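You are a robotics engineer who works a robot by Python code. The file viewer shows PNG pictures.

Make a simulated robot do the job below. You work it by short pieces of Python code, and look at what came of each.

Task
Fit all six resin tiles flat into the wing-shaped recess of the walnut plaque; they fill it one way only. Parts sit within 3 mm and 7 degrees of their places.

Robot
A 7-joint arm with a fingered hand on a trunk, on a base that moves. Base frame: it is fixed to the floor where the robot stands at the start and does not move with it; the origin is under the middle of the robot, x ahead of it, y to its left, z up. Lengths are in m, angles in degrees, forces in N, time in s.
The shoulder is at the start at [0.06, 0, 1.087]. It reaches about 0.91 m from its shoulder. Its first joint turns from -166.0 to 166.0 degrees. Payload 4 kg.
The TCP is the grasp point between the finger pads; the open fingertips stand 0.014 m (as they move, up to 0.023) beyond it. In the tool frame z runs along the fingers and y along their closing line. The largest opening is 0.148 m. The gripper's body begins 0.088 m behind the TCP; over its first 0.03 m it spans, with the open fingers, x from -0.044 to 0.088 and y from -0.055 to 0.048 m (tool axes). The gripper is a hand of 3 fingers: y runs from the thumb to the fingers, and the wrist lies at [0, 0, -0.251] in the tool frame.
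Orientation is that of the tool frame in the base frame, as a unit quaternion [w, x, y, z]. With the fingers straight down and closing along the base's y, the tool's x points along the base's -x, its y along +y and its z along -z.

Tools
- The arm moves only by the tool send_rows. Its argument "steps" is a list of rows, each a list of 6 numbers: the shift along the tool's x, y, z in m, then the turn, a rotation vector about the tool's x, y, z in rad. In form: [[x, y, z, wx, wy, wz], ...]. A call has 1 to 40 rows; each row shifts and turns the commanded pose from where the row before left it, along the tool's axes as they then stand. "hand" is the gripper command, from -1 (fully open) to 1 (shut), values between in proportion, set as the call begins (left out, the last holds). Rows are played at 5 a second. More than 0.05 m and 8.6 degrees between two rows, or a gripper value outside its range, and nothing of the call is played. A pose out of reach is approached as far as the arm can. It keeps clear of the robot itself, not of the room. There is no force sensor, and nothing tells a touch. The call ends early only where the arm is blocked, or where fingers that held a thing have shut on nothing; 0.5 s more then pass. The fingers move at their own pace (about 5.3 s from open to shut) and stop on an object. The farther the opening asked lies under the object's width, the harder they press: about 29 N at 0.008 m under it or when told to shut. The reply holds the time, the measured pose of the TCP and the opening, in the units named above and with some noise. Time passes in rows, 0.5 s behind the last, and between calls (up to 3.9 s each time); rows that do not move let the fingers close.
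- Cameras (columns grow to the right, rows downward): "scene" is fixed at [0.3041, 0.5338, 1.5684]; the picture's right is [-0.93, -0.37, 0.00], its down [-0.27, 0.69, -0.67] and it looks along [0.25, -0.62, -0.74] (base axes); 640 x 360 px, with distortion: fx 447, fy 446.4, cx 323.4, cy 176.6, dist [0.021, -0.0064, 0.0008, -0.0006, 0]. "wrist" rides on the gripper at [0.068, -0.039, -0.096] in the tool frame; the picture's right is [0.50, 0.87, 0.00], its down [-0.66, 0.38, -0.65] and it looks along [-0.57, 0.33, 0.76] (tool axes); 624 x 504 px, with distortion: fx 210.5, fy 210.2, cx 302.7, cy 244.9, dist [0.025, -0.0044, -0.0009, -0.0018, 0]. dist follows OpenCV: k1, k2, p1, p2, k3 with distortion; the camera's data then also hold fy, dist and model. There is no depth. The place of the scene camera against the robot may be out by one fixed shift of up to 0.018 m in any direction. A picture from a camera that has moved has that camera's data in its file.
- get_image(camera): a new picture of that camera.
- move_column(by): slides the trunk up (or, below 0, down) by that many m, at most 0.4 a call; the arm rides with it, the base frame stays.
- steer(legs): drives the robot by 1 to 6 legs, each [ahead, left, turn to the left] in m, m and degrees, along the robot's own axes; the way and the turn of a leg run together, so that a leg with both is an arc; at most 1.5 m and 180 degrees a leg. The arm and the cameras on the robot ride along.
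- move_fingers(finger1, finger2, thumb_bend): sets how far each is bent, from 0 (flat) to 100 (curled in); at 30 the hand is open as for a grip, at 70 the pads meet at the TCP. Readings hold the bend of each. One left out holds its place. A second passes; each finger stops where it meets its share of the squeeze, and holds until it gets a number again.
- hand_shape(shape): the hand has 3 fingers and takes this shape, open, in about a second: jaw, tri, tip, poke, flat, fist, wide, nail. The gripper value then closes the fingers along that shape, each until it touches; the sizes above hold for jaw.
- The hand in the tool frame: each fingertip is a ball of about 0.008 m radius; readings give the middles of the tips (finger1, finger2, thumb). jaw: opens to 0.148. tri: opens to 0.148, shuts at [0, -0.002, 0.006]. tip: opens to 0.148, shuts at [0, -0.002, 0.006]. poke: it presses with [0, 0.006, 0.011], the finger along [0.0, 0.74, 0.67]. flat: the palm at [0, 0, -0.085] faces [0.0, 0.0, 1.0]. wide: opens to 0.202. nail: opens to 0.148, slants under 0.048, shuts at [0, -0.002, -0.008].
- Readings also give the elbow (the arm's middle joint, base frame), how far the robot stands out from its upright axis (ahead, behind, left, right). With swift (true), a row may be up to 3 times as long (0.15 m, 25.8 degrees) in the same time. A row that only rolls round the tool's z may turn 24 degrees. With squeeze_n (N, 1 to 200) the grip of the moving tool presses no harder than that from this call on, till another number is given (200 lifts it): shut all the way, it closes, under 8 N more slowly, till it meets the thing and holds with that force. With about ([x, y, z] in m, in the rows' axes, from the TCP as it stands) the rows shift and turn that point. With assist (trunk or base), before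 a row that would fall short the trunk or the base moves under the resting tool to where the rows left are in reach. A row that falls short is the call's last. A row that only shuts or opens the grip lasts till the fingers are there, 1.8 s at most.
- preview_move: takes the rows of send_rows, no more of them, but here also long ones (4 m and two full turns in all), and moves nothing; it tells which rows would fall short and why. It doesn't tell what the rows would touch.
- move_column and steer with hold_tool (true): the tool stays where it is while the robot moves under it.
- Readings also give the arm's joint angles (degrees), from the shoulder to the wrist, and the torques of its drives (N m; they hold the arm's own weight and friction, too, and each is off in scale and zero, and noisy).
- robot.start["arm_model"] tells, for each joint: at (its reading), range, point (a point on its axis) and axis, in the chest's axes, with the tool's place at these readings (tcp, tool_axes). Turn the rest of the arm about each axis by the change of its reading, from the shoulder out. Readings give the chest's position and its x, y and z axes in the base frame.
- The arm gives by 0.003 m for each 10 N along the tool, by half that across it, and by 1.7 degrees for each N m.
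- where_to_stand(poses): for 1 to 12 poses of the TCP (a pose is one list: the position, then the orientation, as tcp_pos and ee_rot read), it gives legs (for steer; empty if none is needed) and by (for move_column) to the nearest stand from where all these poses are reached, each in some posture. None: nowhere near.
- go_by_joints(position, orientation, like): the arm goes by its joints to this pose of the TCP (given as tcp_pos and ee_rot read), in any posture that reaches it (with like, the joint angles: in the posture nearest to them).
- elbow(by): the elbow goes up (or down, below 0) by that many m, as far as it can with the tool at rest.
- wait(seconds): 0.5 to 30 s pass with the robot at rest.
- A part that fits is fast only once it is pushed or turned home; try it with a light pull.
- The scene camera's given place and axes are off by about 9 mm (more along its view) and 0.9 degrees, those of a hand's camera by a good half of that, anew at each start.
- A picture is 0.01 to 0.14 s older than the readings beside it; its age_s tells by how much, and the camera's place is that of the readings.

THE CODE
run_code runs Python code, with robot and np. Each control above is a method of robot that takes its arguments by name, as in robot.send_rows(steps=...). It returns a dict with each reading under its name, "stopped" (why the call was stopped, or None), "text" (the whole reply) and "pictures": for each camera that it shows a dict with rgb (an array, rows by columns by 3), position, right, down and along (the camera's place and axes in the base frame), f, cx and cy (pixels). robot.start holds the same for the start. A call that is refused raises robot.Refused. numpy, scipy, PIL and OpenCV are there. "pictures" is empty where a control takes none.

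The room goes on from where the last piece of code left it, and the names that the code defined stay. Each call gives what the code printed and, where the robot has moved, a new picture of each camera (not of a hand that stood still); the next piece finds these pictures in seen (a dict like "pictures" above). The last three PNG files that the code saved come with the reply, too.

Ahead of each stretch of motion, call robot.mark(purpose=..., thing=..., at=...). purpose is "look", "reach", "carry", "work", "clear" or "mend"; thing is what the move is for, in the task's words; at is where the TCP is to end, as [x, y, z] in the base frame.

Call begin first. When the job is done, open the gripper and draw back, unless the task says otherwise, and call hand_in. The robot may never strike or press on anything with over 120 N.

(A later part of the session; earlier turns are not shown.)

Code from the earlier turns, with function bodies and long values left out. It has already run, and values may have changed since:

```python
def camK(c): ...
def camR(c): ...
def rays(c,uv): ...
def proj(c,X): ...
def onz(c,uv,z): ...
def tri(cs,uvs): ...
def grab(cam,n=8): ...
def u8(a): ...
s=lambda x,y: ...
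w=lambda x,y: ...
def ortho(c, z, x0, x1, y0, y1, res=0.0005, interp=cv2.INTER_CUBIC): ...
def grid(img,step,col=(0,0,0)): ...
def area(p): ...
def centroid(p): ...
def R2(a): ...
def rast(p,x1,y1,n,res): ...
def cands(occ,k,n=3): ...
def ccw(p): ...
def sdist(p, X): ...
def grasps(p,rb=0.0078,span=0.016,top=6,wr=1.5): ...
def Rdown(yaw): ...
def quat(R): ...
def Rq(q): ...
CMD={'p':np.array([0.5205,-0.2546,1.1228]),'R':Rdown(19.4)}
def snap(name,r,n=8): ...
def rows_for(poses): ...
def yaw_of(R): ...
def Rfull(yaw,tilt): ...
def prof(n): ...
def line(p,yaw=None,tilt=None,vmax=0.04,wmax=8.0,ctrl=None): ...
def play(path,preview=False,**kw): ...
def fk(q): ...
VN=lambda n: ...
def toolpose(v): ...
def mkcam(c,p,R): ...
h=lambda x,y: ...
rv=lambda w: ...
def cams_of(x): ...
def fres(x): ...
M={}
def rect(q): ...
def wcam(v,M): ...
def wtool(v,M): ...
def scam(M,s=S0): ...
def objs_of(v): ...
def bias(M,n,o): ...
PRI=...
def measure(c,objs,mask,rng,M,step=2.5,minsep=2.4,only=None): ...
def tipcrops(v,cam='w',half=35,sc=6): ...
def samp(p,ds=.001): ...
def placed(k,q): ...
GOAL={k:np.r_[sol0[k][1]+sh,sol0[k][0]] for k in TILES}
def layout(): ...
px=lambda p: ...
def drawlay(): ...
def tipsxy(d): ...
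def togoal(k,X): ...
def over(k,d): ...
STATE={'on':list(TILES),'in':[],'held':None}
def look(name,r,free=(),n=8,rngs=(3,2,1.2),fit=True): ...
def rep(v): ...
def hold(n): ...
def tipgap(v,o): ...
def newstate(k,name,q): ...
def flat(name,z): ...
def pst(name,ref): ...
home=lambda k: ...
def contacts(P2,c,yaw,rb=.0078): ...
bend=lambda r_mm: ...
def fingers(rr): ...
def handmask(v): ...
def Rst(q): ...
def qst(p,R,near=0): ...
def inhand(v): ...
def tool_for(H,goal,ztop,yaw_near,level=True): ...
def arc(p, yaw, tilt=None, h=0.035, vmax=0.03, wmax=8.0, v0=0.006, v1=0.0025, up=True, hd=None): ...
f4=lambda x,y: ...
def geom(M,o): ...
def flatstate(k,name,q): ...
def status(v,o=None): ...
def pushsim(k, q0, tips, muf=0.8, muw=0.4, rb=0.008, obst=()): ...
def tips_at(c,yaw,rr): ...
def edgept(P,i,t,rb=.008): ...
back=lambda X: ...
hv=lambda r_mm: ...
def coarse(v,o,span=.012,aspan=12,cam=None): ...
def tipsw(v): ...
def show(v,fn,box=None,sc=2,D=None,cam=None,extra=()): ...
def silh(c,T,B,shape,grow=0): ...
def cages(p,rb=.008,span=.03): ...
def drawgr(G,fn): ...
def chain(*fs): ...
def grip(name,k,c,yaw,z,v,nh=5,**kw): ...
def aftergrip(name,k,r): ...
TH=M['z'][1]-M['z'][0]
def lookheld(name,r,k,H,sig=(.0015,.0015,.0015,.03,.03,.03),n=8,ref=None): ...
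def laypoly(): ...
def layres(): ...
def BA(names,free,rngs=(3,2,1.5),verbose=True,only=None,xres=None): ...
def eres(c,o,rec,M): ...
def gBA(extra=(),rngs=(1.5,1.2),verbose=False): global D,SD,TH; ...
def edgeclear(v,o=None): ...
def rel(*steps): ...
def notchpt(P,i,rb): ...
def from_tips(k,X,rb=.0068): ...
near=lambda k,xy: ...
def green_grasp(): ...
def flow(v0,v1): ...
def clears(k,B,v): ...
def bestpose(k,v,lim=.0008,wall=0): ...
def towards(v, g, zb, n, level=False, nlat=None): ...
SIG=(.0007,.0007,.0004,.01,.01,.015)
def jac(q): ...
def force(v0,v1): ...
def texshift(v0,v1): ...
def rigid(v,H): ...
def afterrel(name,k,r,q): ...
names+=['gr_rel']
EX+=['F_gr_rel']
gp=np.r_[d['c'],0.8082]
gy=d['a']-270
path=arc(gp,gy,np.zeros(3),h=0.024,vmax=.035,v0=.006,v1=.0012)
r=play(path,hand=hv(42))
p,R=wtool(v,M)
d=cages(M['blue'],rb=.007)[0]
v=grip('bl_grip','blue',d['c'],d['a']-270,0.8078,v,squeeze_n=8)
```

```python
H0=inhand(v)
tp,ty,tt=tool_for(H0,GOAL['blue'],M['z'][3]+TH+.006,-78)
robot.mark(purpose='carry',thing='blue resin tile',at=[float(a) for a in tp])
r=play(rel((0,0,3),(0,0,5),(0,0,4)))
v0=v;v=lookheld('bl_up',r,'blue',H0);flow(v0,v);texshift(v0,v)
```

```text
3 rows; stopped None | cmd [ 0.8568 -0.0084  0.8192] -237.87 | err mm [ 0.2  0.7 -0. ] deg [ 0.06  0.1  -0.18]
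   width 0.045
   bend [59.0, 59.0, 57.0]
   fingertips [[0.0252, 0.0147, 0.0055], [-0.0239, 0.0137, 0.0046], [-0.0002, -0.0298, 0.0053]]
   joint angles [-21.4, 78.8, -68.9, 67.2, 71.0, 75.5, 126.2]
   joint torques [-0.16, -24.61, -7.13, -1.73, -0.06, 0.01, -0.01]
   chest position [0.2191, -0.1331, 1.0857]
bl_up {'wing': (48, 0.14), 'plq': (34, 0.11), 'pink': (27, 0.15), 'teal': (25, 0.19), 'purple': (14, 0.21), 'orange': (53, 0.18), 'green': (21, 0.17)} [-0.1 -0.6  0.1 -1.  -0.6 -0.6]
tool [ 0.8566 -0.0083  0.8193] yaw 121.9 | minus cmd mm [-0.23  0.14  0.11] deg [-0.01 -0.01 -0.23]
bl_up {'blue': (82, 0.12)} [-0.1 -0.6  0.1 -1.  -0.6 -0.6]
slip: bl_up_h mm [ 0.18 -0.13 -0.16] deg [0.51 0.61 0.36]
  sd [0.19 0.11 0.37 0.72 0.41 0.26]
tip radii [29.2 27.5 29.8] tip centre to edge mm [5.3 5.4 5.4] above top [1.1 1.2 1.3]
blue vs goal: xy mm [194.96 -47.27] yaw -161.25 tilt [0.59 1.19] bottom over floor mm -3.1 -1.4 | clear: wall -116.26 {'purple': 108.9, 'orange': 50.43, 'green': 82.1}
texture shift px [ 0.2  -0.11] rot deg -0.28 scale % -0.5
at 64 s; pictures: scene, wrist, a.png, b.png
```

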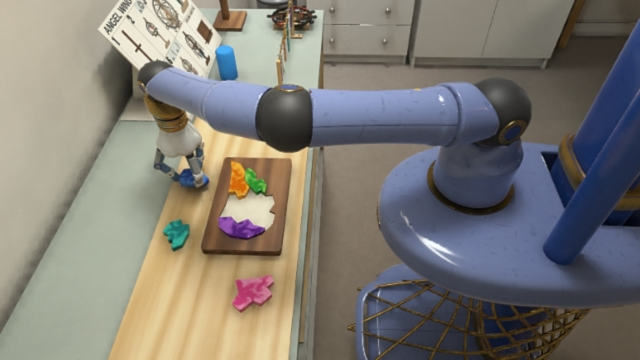

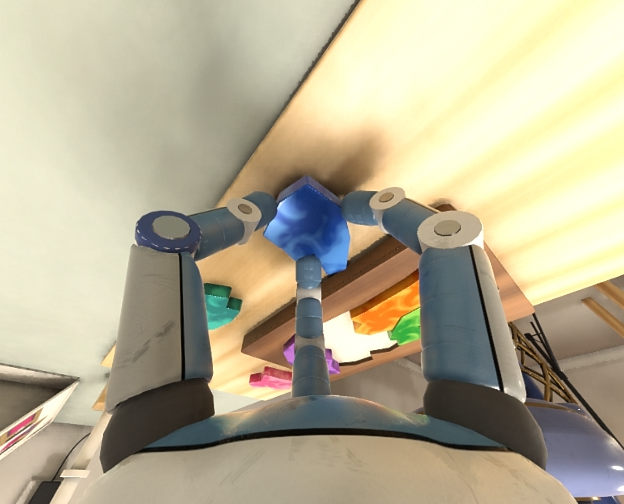

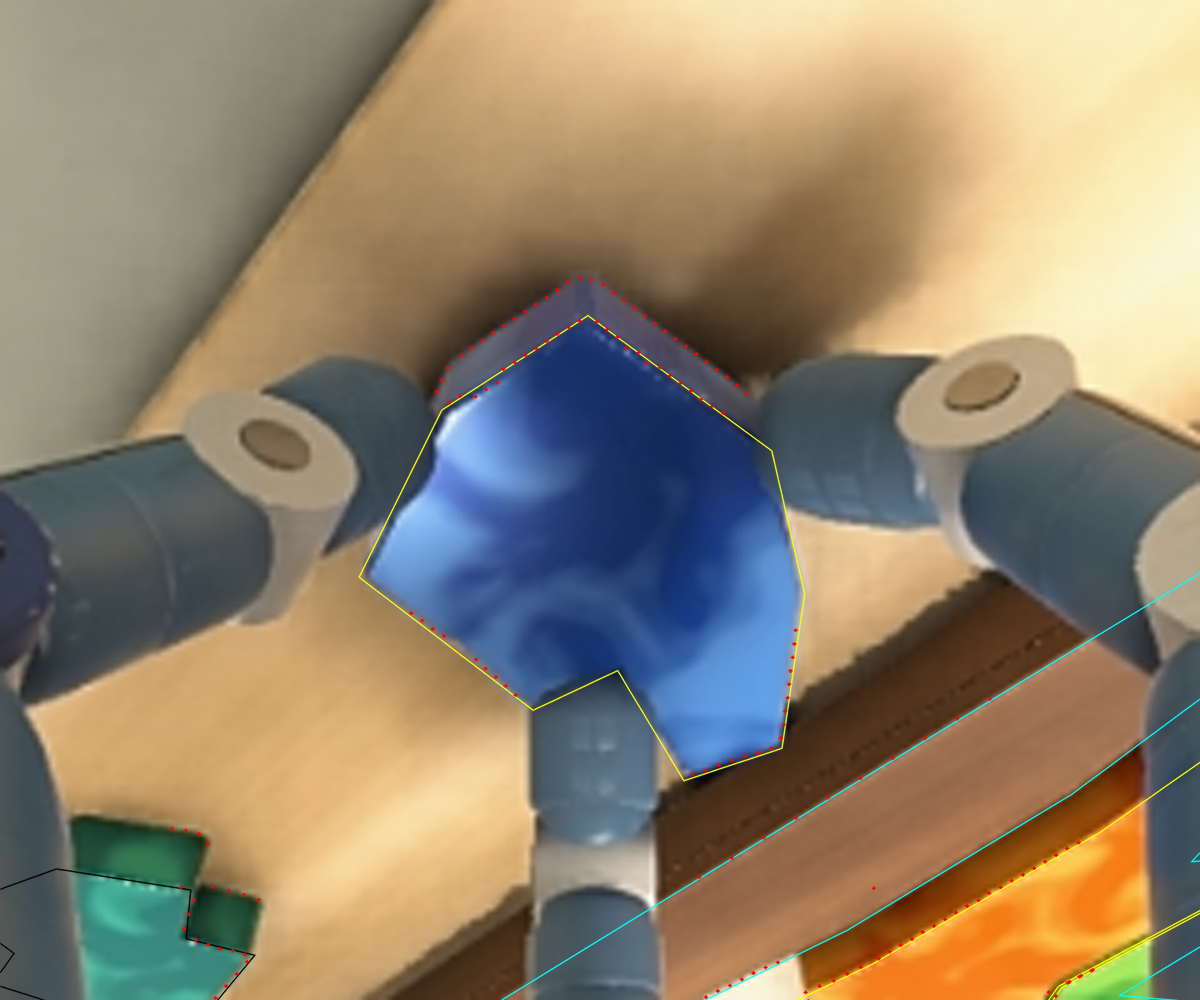

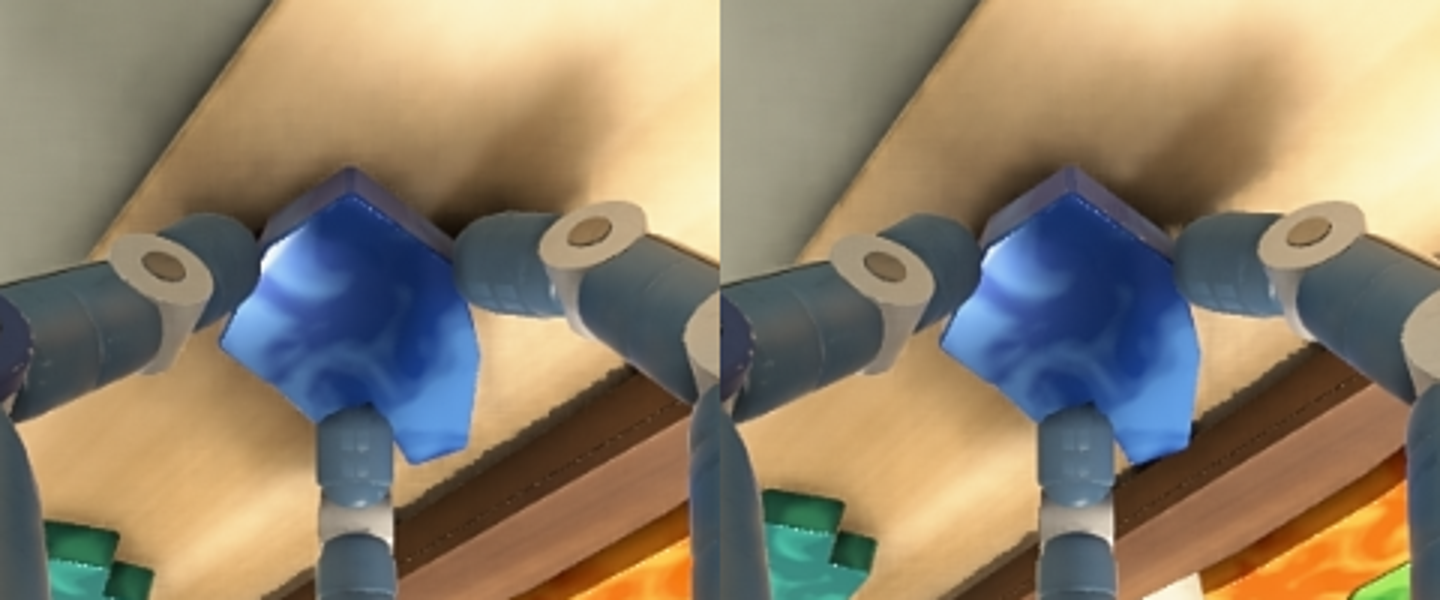

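```python
H=inhand(v);g=bestpose('blue',v,lim=.0005)
tp,ty,tt=tool_for(H,g,M['z'][3]+2*TH+0.003,-78,level=False);print(tp,ty)
path=arc(tp,ty,h=0.012,v1=.0012,vmax=.025,wmax=8.4)
print(np.array([np.r_[p,y] for p,y,t in path])[[0,1,2,3,4,-4,-3,-2,-1]]);print(play(path,preview=True))
r=play(path)
v0=v;v=lookheld('bl_hov',r,'blue',H,sig=(.001,.001,.0005,.015,.015,.02));texshift(v0,v)
names+=['bl_hov'];EX+=['bl_hov_h'];gBA(EX);status(v);edgeclear(v)
for o in v['in']:status(v,o)
show(v,'b.png',None,2)
```

```text
best [ 0.5095  0.2929 -0.291 ] min clear wall 0.6188265161932611 tiles 0.7058941385069566
[0.6532 0.0391 0.8376] -77.14170383855284
[[   0.8568   -0.0084    0.8274 -237.8715]
 [   0.8568   -0.0084    0.8402 -237.845 ]
 [   0.8475   -0.0063    0.8479 -230.5316]
 [   0.8372   -0.0038    0.8494 -222.3875]
 [   0.827    -0.0015    0.8496 -214.327 ]
 [   0.663     0.0368    0.8459  -84.9269]
 [   0.6554    0.0386    0.8441  -78.8899]
 [   0.6532    0.0391    0.8401  -77.1417]
 [   0.6532    0.0391    0.8376  -77.1417]]
every row is in reach
fingertips at the last pose, as now bent (base frame): [[0.662, 0.067, 0.832], [0.672, 0.019, 0.833], [0.624, 0.033, 0.833]]
24 rows; stopped None | cmd [0.6532 0.0391 0.8376] -77.14 | err mm [-0.8  1.7 -0.5] deg [0.   0.   0.22]
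   width 0.0449
   bend [59.0, 59.0, 57.0]
   fingertips [[0.0264, 0.0141, 0.0046], [-0.0238, 0.0122, 0.007], [0.0002, -0.0299, 0.0067]]
   joint angles [-44.9, 46.8, -53.1, 117.1, 55.1, 45.5, -36.2]
   joint torques [0.24, -16.94, -4.7, -2.61, -0.03, -0.01, 0.0]
   chest position [0.2191, -0.1334, 1.0866]
bl_hov {'wing': (62, 0.11), 'plq': (75, 0.12), 'teal': (62, 0.18), 'purple': (45, 0.19), 'orange': (34, 0.43), 'green': (29, 0.21)} [-1.  -0.7 -0.6  1.2 -0.9 -1.9]
tool [0.6516 0.04   0.8373] yaw -77.04 | minus cmd mm [-1.58  0.89 -0.23] deg [ 0.18 -0.06  0.1 ]
bl_hov {'blue': (76, 0.2)} [-1.  -0.7 -0.6  1.2 -0.9 -1.9]
slip: bl_hov_h mm [-0.35 -0.27 -0.29] deg [ 0.43  0.05 -0.19]
  sd [0.2  0.14 0.3  0.67 0.32 0.27]
tip radii [29.9 26.7 29.9] tip centre to edge mm [6.2 4.4 5.1] above top [ 2.2 -0.8  0.2]
blue vs goal: xy mm [-1.42  0.94] yaw -0.38 tilt [-0.35 -0.95] bottom over floor mm 14.8 16.1 | clear: wall -1.1 {'purple': 0.23, 'orange': 32.47, 'green': 36.37}
texture shift px [-0.82 -0.49] rot deg 0.04 scale % -0.3
z [787.76 800.64 807.32 802.69]; he [-1.4  -1.13  0.35  1.92  1.57  5.68]; plq [700.44   1.89 342.87  79.81 129.96]; gap [0.3  0.62]; bev [0.83 0.09 0.43 0.17]; pbev [ 0.64  0.51  0.54  0.    0.77  0.43  0.35 -0.  ]; bias [ 0.1   0.12 -0.18  0.08 -0.   -0.17]; layres 0.79
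blue vs goal: xy mm [-1.4   0.91] yaw -0.24 tilt [-0.44 -0.94] bottom over floor mm 14.8 16.1 | clear: wall -1.02 {'purple': 0.38, 'orange': 32.44, 'green': 36.39}
  edges (other, outward azimuth, clearance at ends): [('purple', 61, 1.1, 1.1), ('purple', 95, 0.4, 0.4), ('wing', -95, 1.1, 1.0), ('wing', 167, -1.0, -1.0), ('wing', -165, -0.6, -0.7)]
purple vs goal: xy mm [0.11 0.65] yaw -0.13 tilt [] bottom over floor mm 0.0 0.0 | clear: wall -0.34 {'orange': 54.38, 'green': 73.27}
orange vs goal: xy mm [ 0.28 -0.45] yaw -0.03 tilt [] bottom over floor mm 0.0 0.0 | clear: wall -0.15 {'purple': 54.76, 'green': 0.65}
green vs goal: xy mm [-0.04 -0.49] yaw 0.36 tilt [] bottom over floor mm 0.0 0.0 | clear: wall -0.27 {'purple': 73.32, 'orange': 0.66}
at 69 s; pictures: scene, wrist, a.png, b.png
```

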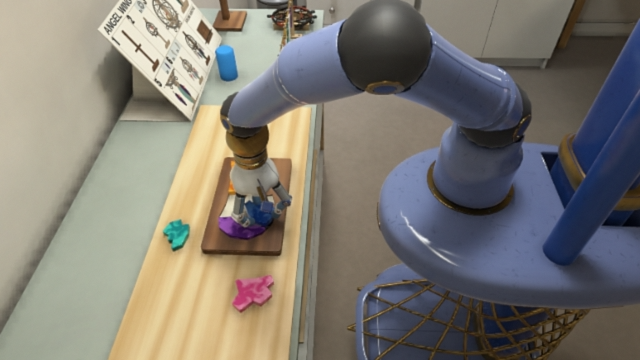

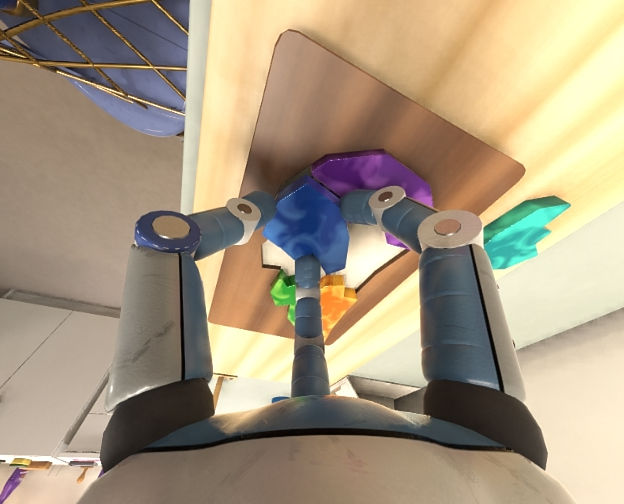

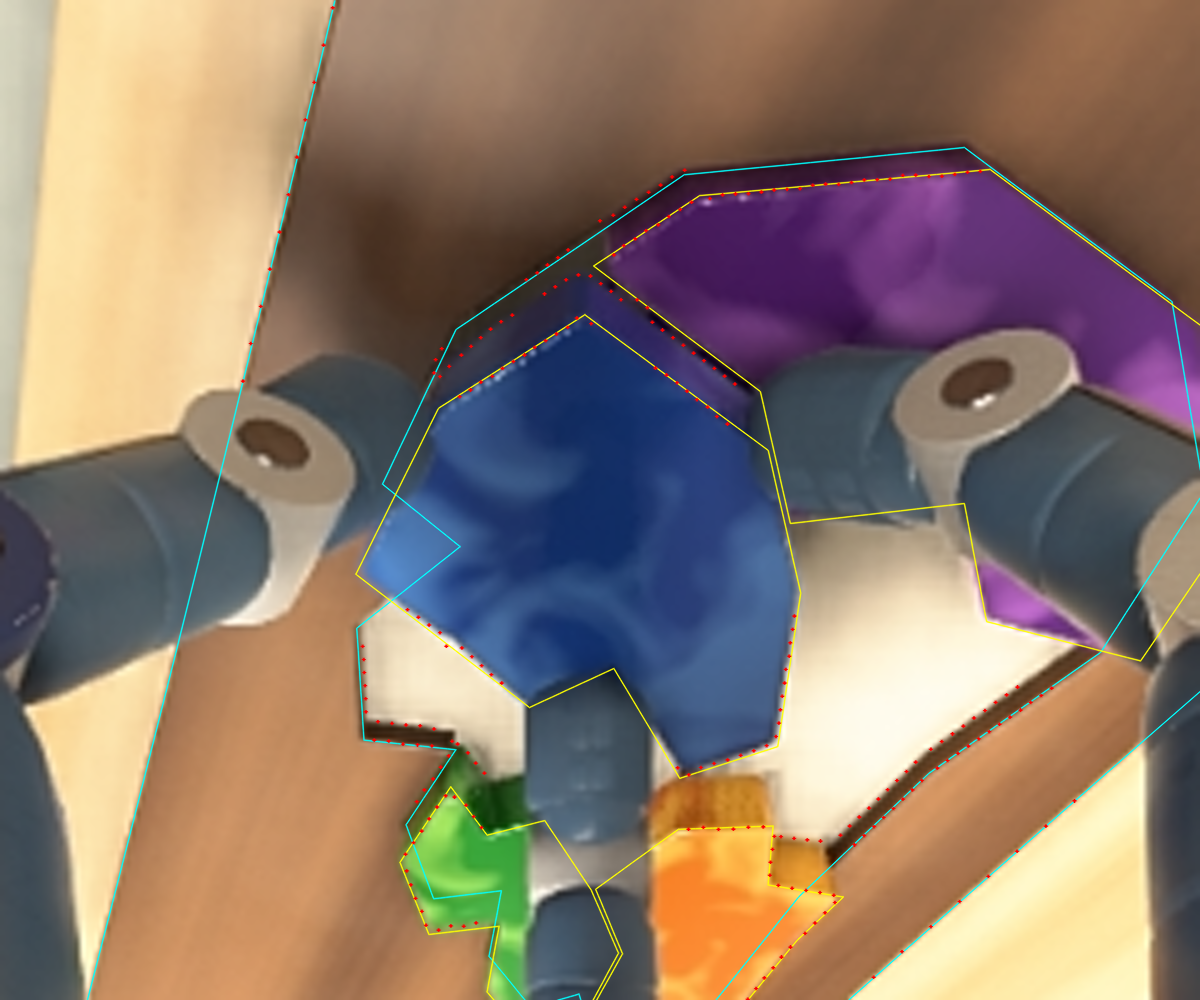

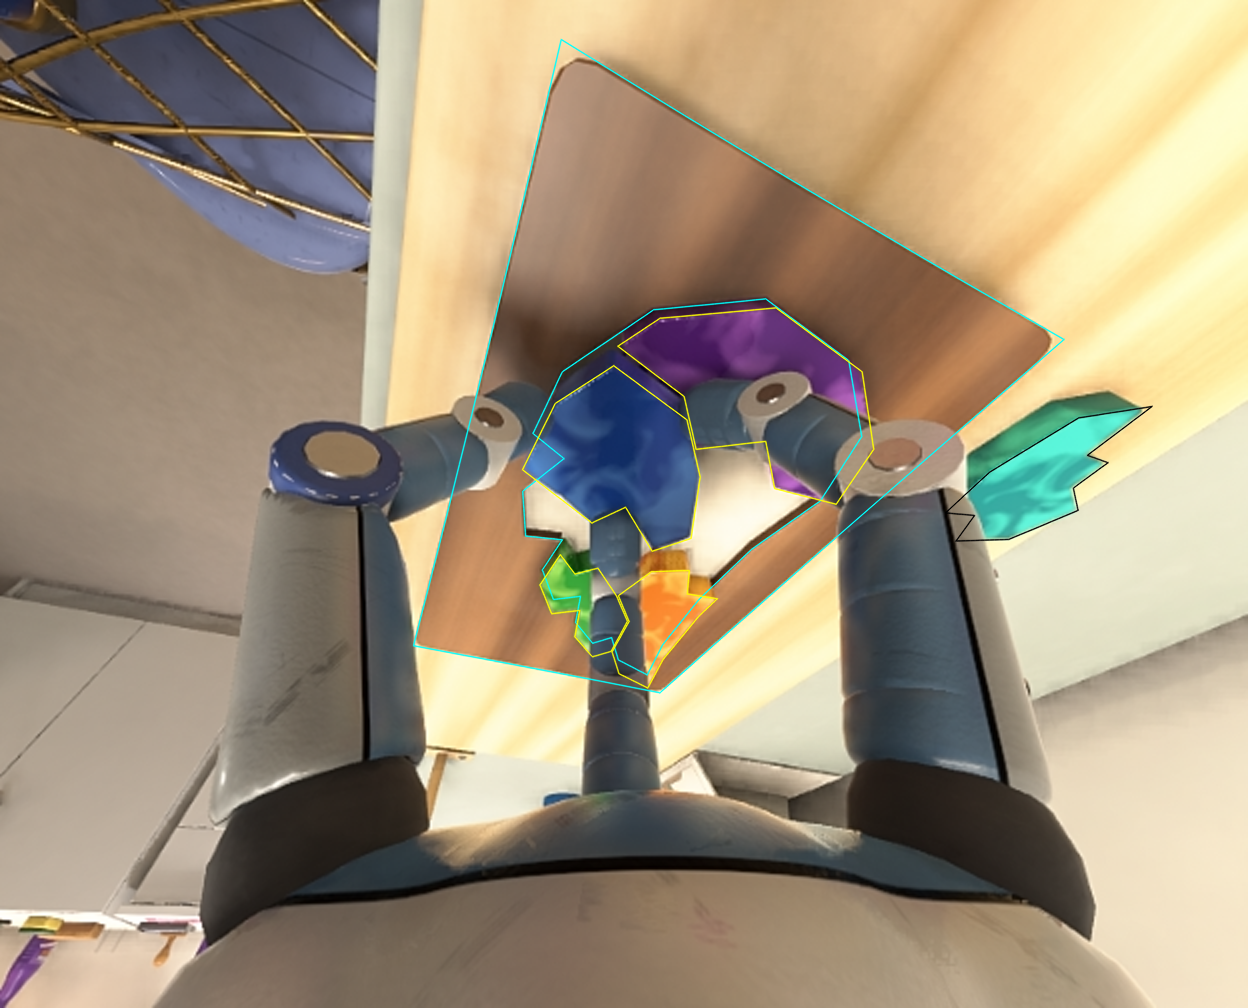

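```python
H=inhand(v);g=bestpose('blue',v,lim=.0005)
r=play(towards(v,g,.0095,6,nlat=3))
def lookrigid(name,r,k,H,v0):
    o=STATE['held']=(k,name+'_h');v=look(name,r,fit=False)
    def init():
        p,R=wtool(v,M);M[o[1]]=qst(p+R@H[0],R@H[1],GOAL[k][2]);PRI[o[1]]=(M[o[1]].copy(),np.array(SIG))
    init();v['D'],_=BA([name],['v'+name],only=[x for x in objs_of(v) if x!=o]);rep(v);init();status(v);edgeclear(v);texshift(v0,v);force(v0,v)
    print('tips over neighbour top',((tipsw(v)[:,2]-M['z'][3]-TH)*1e3).round(1));show(v,'a.png',(190,120,430,320),5);return v
v=lookrigid('bl_low',r,'blue',H,v)
```

```text
best [ 0.5048  0.289  -0.2926] min clear wall 0.6537000824931084 tiles 0.744305501161875
move mm [ 1.6955 -0.5147 -5.8739] deg -0.04785046595227284
6 rows; stopped None | cmd [0.6549 0.0386 0.8317] -77.19 | err mm [-2.2  2.1 -0.4] deg [0.   0.   0.26]
   width 0.0451
   bend [59.0, 60.0, 57.0]
   fingertips [[0.0259, 0.0126, 0.0049], [-0.0238, 0.0122, 0.007], [-0.0004, -0.0311, 0.0057]]
   joint angles [-44.2, 47.4, -52.3, 116.9, 55.7, 45.0, -36.7]
   joint torques [0.12, -16.45, -4.79, -2.29, 0.06, 0.03, 0.01]
   chest position [0.2191, -0.1334, 1.0866]
bl_low {'wing': (71, 0.13), 'plq': (76, 0.11), 'teal': (72, 0.21), 'purple': (46, 0.19), 'orange': (41, 0.43), 'green': (30, 0.19)} [ 0.  -0.7 -0.2  1.1 -1.3 -1.6]
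tool [0.6533 0.0398 0.8322] yaw -77.0 | minus cmd mm [-1.59  1.15  0.49] deg [ 0.15 -0.08  0.19]
blue vs goal: xy mm [0.22 0.59] yaw -0.21 tilt [-0.46 -0.97] bottom over floor mm 9.5 10.9 | clear: wall 0.64 {'purple': 0.62, 'orange': 31.06, 'green': 35.87}
  edges (other, outward azimuth, clearance at ends): [('purple', 61, 0.6, 0.6), ('purple', 95, 0.9, 0.9), ('wing', -95, 0.9, 0.8), ('wing', 167, 0.7, 0.6), ('wing', -165, 0.9, 0.8)]
texture shift px [-0.48 -0.37] rot deg 0.04 scale % 0.36
force on hand N [0.1 0.1 0.6]
tips over neighbour top [11.8  9.6 10.9]
at 71 s; pictures: scene, wrist, a.png
```

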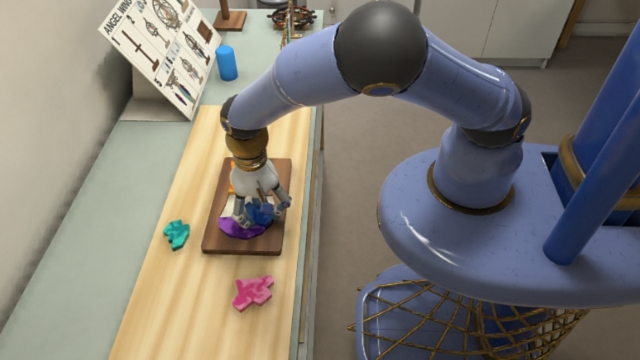

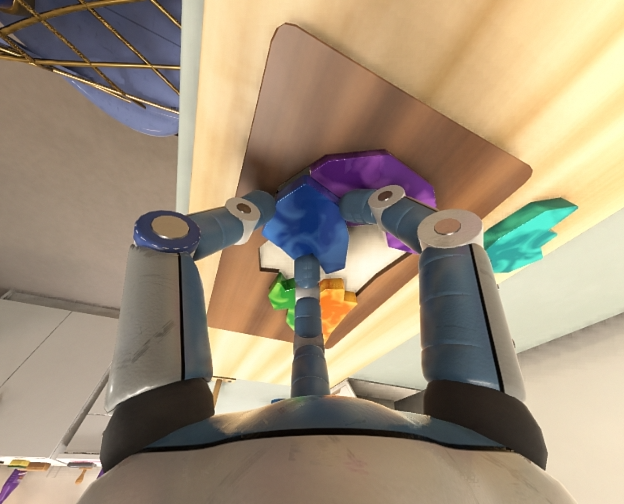

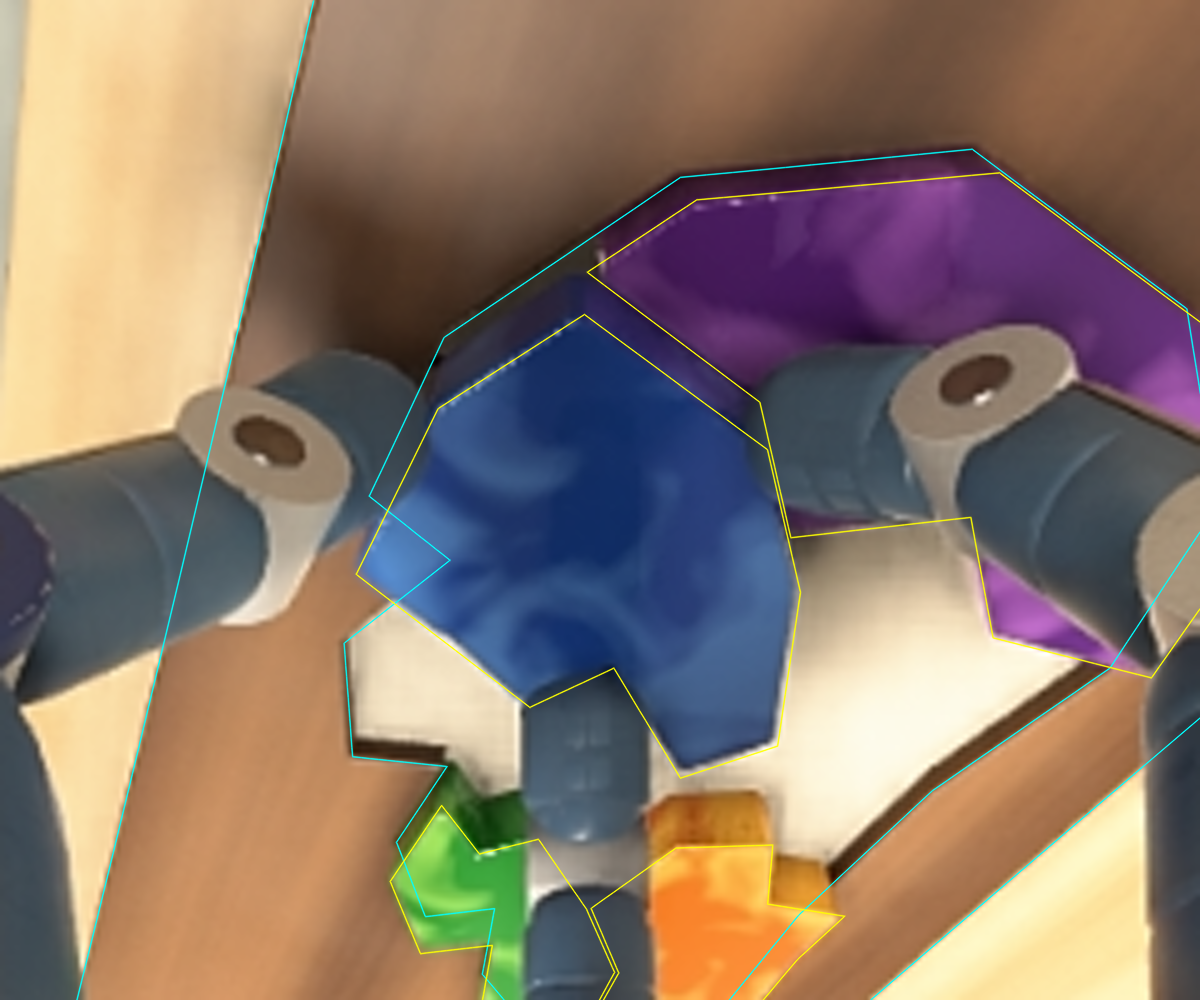

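```python
def refit(v):
    o=v['held'];q0=M[o[1]].copy();PRI[o[1]][1][:]=[.0007,.0007,.0002,.004,.004,.01];BA([v['name']],[o[1]],(2,1.3),only=[o]);pst(o[1],q0);status(v);edgeclear(v)
refit(v)
r=play(rel((.3,-.1,-.6),(.2,0,-.6)))
v=lookrigid('bl_low2',r,'blue',inhand(v),v);refit(v)
```

```text
bl_low {'blue': (59, 0.17)} [ 0.  -0.7 -0.2  1.1 -1.3 -1.6]
bl_low_h mm [-0.39 -0.02 -0.04] deg [ 0.03 -0.02 -0.08]
blue vs goal: xy mm [-0.17  0.57] yaw -0.29 tilt [-0.43 -0.99] bottom over floor mm 9.5 10.8 | clear: wall 0.26 {'purple': 0.8, 'orange': 31.31, 'green': 35.86}
  edges (other, outward azimuth, clearance at ends): [('purple', 61, 0.8, 0.8), ('purple', 95, 0.8, 0.8), ('wing', -95, 0.9, 0.8), ('wing', 167, 0.3, 0.3), ('wing', -165, 0.5, 0.4)]
2 rows; stopped None | cmd [0.6554 0.0385 0.8305] -77.19 | err mm [-0.4 -0.  -0.2] deg [0.16 0.02 0.26]
   width 0.0455
   bend [59.0, 60.0, 57.0]
   fingertips [[0.0247, 0.013, 0.0054], [-0.0254, 0.0133, 0.0063], [-0.0004, -0.0311, 0.0057]]
   joint angles [-43.9, 47.6, -52.0, 116.7, 55.8, 45.0, -36.8]
   joint torques [0.03, -16.66, -4.76, -2.25, 0.02, -0.06, -0.02]
   chest position [0.2191, -0.1335, 1.0866]
bl_low2 {'wing': (72, 0.14), 'plq': (79, 0.1), 'teal': (75, 0.26), 'purple': (48, 0.24), 'orange': (40, 0.37), 'green': (33, 0.26)} [-0.4  0.1  0.1  1.3 -1.6 -2.1]
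tool [0.6543 0.0395 0.8312] yaw -76.99 | minus cmd mm [-1.06  1.02  0.68] deg [ 0.25 -0.02  0.2 ]
blue vs goal: xy mm [0.86 0.35] yaw -0.29 tilt [-0.34 -0.93] bottom over floor mm 8.6 9.8 | clear: wall 0.7 {'purple': 0.48, 'orange': 30.45, 'green': 35.55}
  edges (other, outward azimuth, clearance at ends): [('purple', 61, 0.5, 0.5), ('purple', 95, 1.1, 1.1), ('wing', -95, 0.8, 0.7), ('wing', 167, 1.4, 1.3), ('wing', -165, 1.5, 1.3)]
texture shift px [-0.36  0.14] rot deg 0.35 scale % 0.08
force on hand N [-0.2  0.1  0.2]
tips over neighbour top [10.3  9.2  9.9]
bl_low2 {'blue': (54, 0.16)} [-0.4  0.1  0.1  1.3 -1.6 -2.1]
bl_low2_h mm [-0.09 -0.24 -0.02] deg [ 0.01 -0.04 -0.18]
blue vs goal: xy mm [0.77 0.11] yaw -0.47 tilt [-0.32 -0.97] bottom over floor mm 8.5 9.8 | clear: wall 0.48 {'purple': 0.7, 'orange': 30.31, 'green': 35.23}
  edges (other, outward azimuth, clearance at ends): [('purple', 61, 0.7, 0.8), ('purple', 95, 1.3, 1.4), ('wing', -95, 0.6, 0.5), ('wing', 167, 1.4, 1.3), ('wing', -165, 1.4, 1.1)]
at 71 s; pictures: scene, wrist, a.png
```

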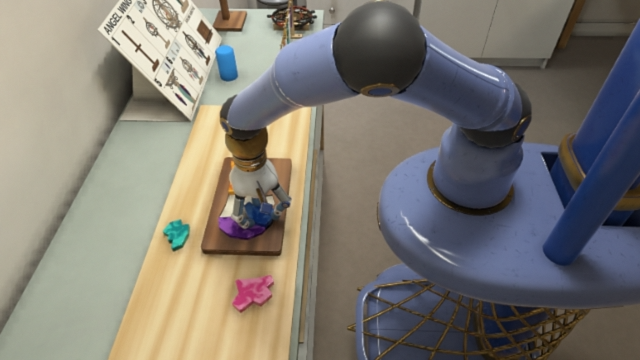

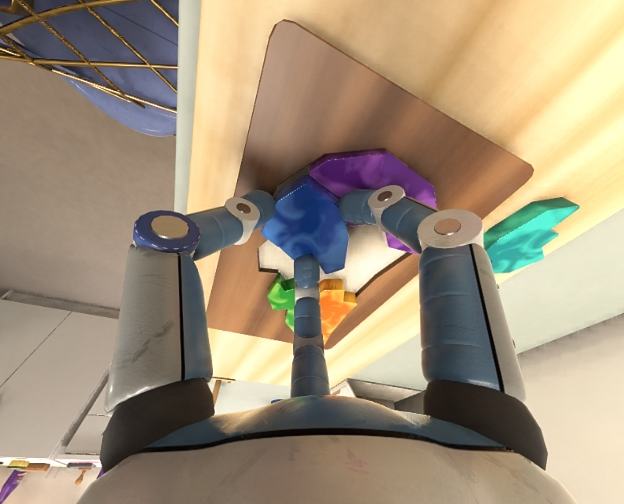

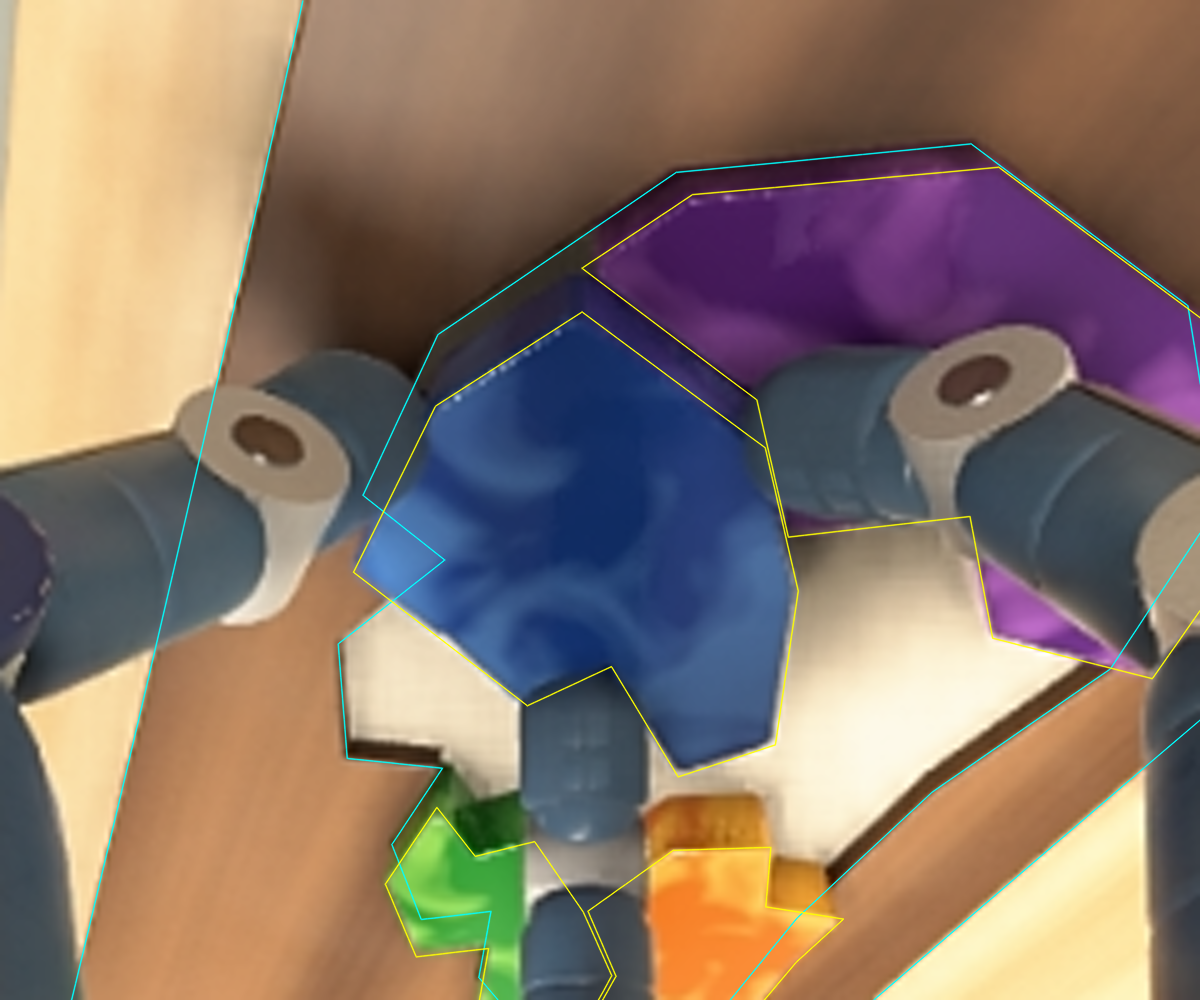

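```python
robot.mark(purpose='clear',thing='blue resin tile',at=[float(a) for a in CMD['p']])
r=play(hold(1),hand=hv(38))
v0=v;v=afterrel('bl_rel','blue',r,M['bl_low2_h']);force(v0,v)
```

```text
1 rows; stopped None | cmd [0.6554 0.0385 0.8305] -77.19 | err mm [-0.2  0.1  0.4] deg [ 0.09 -0.07  0.26]
   width 0.0601
   bend [53.0, 54.0, 54.0]
   fingertips [[0.0341, 0.0199, 0.0065], [-0.0315, 0.0194, 0.0061], [0.0003, -0.0379, 0.0063]]
   joint angles [-43.9, 47.5, -52.1, 116.8, 55.8, 44.9, -36.9]
   joint torques [0.01, -16.24, -4.12, -2.17, 0.12, 0.01, -0.01]
   chest position [0.2189, -0.1336, 1.0866]
bl_rel {'wing': (72, 0.13), 'plq': (84, 0.11), 'teal': (50, 0.29), 'purple': (73, 0.28), 'orange': (38, 0.33), 'green': (38, 0.3)} [-0.9  0.3 -0.1  2.  -2.2 -2. ]
tool [0.6541 0.0394 0.8316] yaw -77.0 | minus cmd mm [-1.29  0.83  1.11] deg [ 0.25 -0.16  0.19]
bl_rel {'blue': (116, 0.22)} [-0.9  0.3 -0.1  2.  -2.2 -2. ]
blue vs goal: xy mm [1.11 0.33] yaw 0.3 tilt [] bottom over floor mm 0.0 0.0 | clear: wall 0.63 {'purple': 0.37, 'orange': 30.55, 'green': 35.91}
  edges (other, outward azimuth, clearance at ends): [('purple', 61, 0.5, 0.4), ('purple', 95, 1.3, 1.1), ('wing', -94, 0.6, 0.7), ('wing', 167, 1.2, 1.3), ('wing', -164, 1.4, 1.5)]
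tip radii [39.5 37.  37.9] tip centre to edge mm [15.8  9.5 13.2] above top [9.7 9.9 9.6]
bl_rel {'blue': (120, 0.26)} [-0.9  0.3 -0.1  2.  -2.2 -2. ]
free fit: blue vs goal: xy mm [0.87 1.35] yaw -1.12 tilt [-3.1   1.29] bottom over floor mm -0.8 2.3 | clear: wall 0.7 {'purple': 0.28, 'orange': 30.91, 'green': 35.55}
force on hand N [-0.  -0.6  2. ]
at 73 s; pictures: scene, wrist, a.png
```

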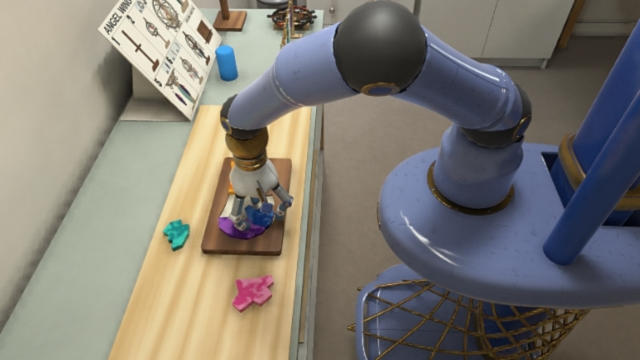

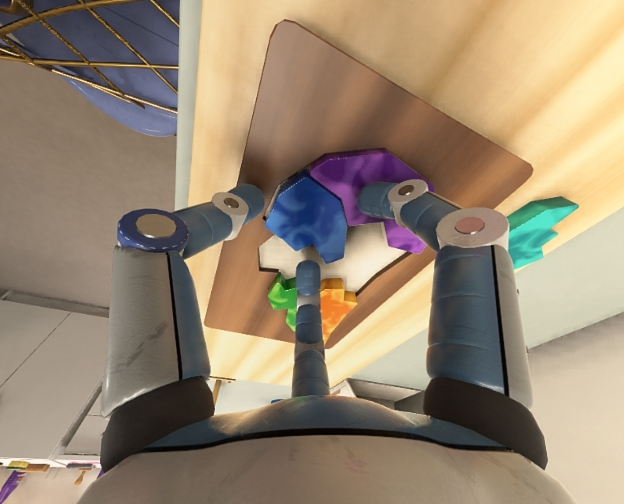

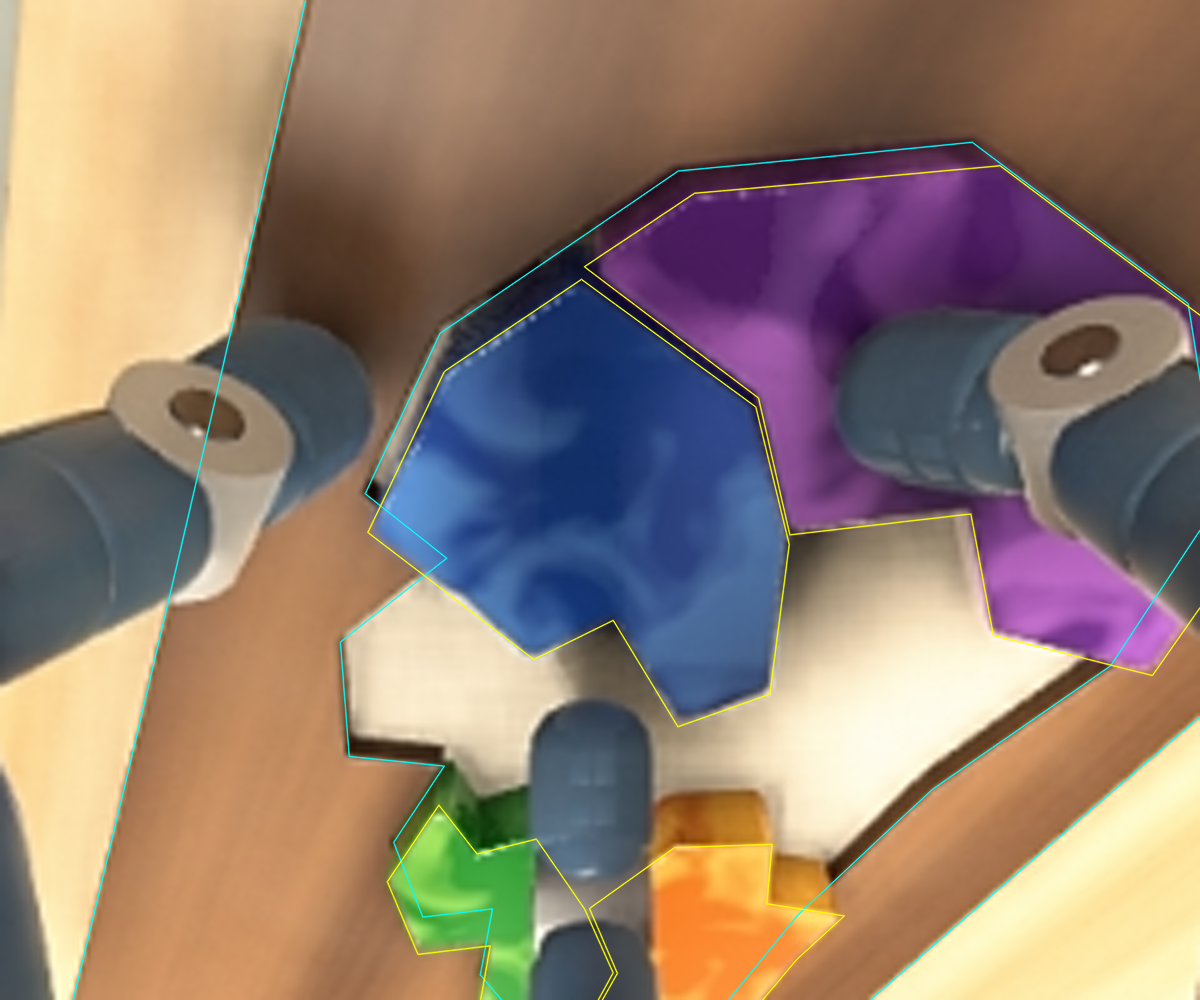

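```python
names+=['bl_rel'];EX+=['F_bl_rel'];gBA(EX);status(v,v['in'][-1])
q0=M['F_bl_rel'].copy();Pb=placed('blue',q0);print(Pb,tipsw(v));i=near('blue',(560,730));print(i)
A0=edgept(Pb,i,.25,.0075);print(A0)
Pp=geom(M,v['in'][0])[0][:,:2]
for dirn in(165,180):
  for muf in(.4,1):
    u=np.array([np.cos(np.radians(dirn)),np.sin(np.radians(dirn))]);tp=np.linspace(A0-.002*u,A0+.0025*u,60)[:,None]
    q,w_=pushsim('blue',q0,tp,muf,rb=.0075,obst=[Pp+[0,.0006]]);print(dirn,muf,((q-GOAL['blue'])*[1e3,1e3,57.3]).round(2),w_[-1])
```

```text
z [787.74 800.61 807.31 802.7 ]; he [-1.42 -1.17  0.35  1.85  1.72  5.75]; plq [700.46   1.88 342.88  79.8  129.95]; gap [0.32 0.66]; bev [0.78 0.09 0.42 0.17]; pbev [ 0.63  0.5   0.54  0.    0.78  0.43  0.36 -0.  ]; bias [ 0.1   0.11 -0.16  0.08 -0.01 -0.16]; layres 0.79
blue vs goal: xy mm [1.12 0.22] yaw 0.53 tilt [] bottom over floor mm 0.0 0.0 | clear: wall 0.47 {'purple': 0.46, 'orange': 30.6, 'green': 35.99}
[[0.635  0.0164]
 [0.666  0.0142]
 [0.6693 0.0274]
 [0.6918 0.0189]
 [0.6968 0.033 ]
 [0.6772 0.0527]
 [0.6582 0.063 ]
 [0.6321 0.0601]
 [0.628  0.0413]] [[0.6659 0.0771 0.8254]
 [0.6802 0.013  0.8255]
 [0.6172 0.0311 0.8253]]
1
[0.6741 0.0157]
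165 0.4 [-0.23  0.88 -1.2 ] 0.00048302753117169996
165 1 [-0.23  0.88 -1.2 ] 0.00048302753117169996
180 0.4 [-0.21  0.45 -1.36] 0.00046813856459681103
180 1 [-0.21  0.45 -1.36] 0.00046813856459681103
at 73 s; pictures: none, as the robot has not moved
```

```python
tip=np.array([-0.0322,0.019,0.0061]);t0_=tipsw(v)[1];c0_=CMD['p']+CMD['R']@tip+[0,0,.0006]
u=tip[:2]/np.linalg.norm(tip[:2]);tilt=np.radians(7.5)*np.array([u[1],-u[0],0]);print(rv(tilt)@tip)
A1=np.r_[edgept(Pb,i,.2,.0110),.8196];A2=np.r_[edgept(Pb,i,.2,.0039),.8196]
W=[(t0_+(A1-t0_)*a,tilt*b) for a,b in[(.2,.3),(.65,.75),(1,1)]]+[(A1+(A2-A1)*a,tilt) for a in(.35,.65,.87,1)]
path=[(c0_+(X-t0_)-Rfull(CMD['yaw'],t)@tip,CMD['yaw'],t) for X,t in W]
print(np.array([np.r_[p,(p+np.array(v['r']['fingertips'])@Rfull(y,t).T)[:,2]] for p,y,t in path]))
robot.mark(purpose='work',thing='blue resin tile',at=[float(a) for a in path[-1][0]])
r=play(path)
v=afterrel('bl_push','blue',r,GOAL['blue']);force(v0,v)
```

```text
[-0.0312  0.0184  0.0109]
[[0.655  0.0386 0.8314 0.8256 0.8238 0.8258]
 [0.6541 0.0387 0.8309 0.8263 0.8212 0.8265]
 [0.6533 0.0389 0.83   0.8261 0.8191 0.8263]
 [0.6509 0.0395 0.83   0.8261 0.8191 0.8263]
 [0.6488 0.04   0.83   0.8261 0.8191 0.8263]
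 [0.6473 0.0404 0.83   0.8261 0.8191 0.8263]
 [0.6464 0.0406 0.83   0.8261 0.8191 0.8263]]
7 rows; stopped None | cmd [0.6464 0.0406 0.83  ] -77.19 | err mm [-1.   1.2  0.5] deg [-0.01  0.18  0.13]
   width 0.0595
   bend [54.0, 54.0, 54.0]
   fingertips [[0.032, 0.0193, 0.0053], [-0.0328, 0.0187, 0.0059], [0.0003, -0.0379, 0.0063]]
   joint angles [-37.8, 46.7, -48.8, 115.5, 56.6, 50.4, -40.3]
   joint torques [0.03, -16.32, -4.01, -2.44, 0.01, 0.34, 0.04]
   chest position [0.2191, -0.1335, 1.0866]
bl_push {'wing': (74, 0.11), 'plq': (76, 0.17), 'teal': (51, 0.23), 'purple': (107, 0.23), 'orange': (49, 0.26), 'green': (30, 0.39)} [-0.1 -0.6 -0.6  0.8 -2.2 -0.1]
tool [0.6456 0.041  0.8304] yaw -77.05 | minus cmd mm [-0.79  0.43  0.4 ] deg [ 0.07 -0.02  0.13]
bl_push {'blue': (116, 0.23)} [-0.1 -0.6 -0.6  0.8 -2.2 -0.1]
blue vs goal: xy mm [-0.46  0.77] yaw -2.32 tilt [] bottom over floor mm 0.0 0.0 | clear: wall -0.44 {'purple': -0.35, 'orange': 31.66, 'green': 35.28}
  edges (other, outward azimuth, clearance at ends): [('purple', 61, 0.4, 1.2), ('purple', 96, -0.4, 0.6), ('wing', -97, 2.0, 1.3), ('wing', 165, 0.4, -0.4), ('wing', -167, 0.6, -0.5)]
tip radii [37.4 37.8 37.9] tip centre to edge mm [13.5  7.  20.2] above top [11.9  4.  11.1]
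bl_push {'blue': (117, 0.23)} [-0.1 -0.6 -0.6  0.8 -2.2 -0.1]
free fit: blue vs goal: xy mm [-0.45  1.01] yaw -2.74 tilt [-0.96  0.63] bottom over floor mm -0.2 0.9 | clear: wall -0.65 {'purple': -0.55, 'orange': 31.73, 'green': 35.13}
force on hand N [ 1.  -1.  -0.1]
at 75 s; pictures: scene, wrist, a.png
```

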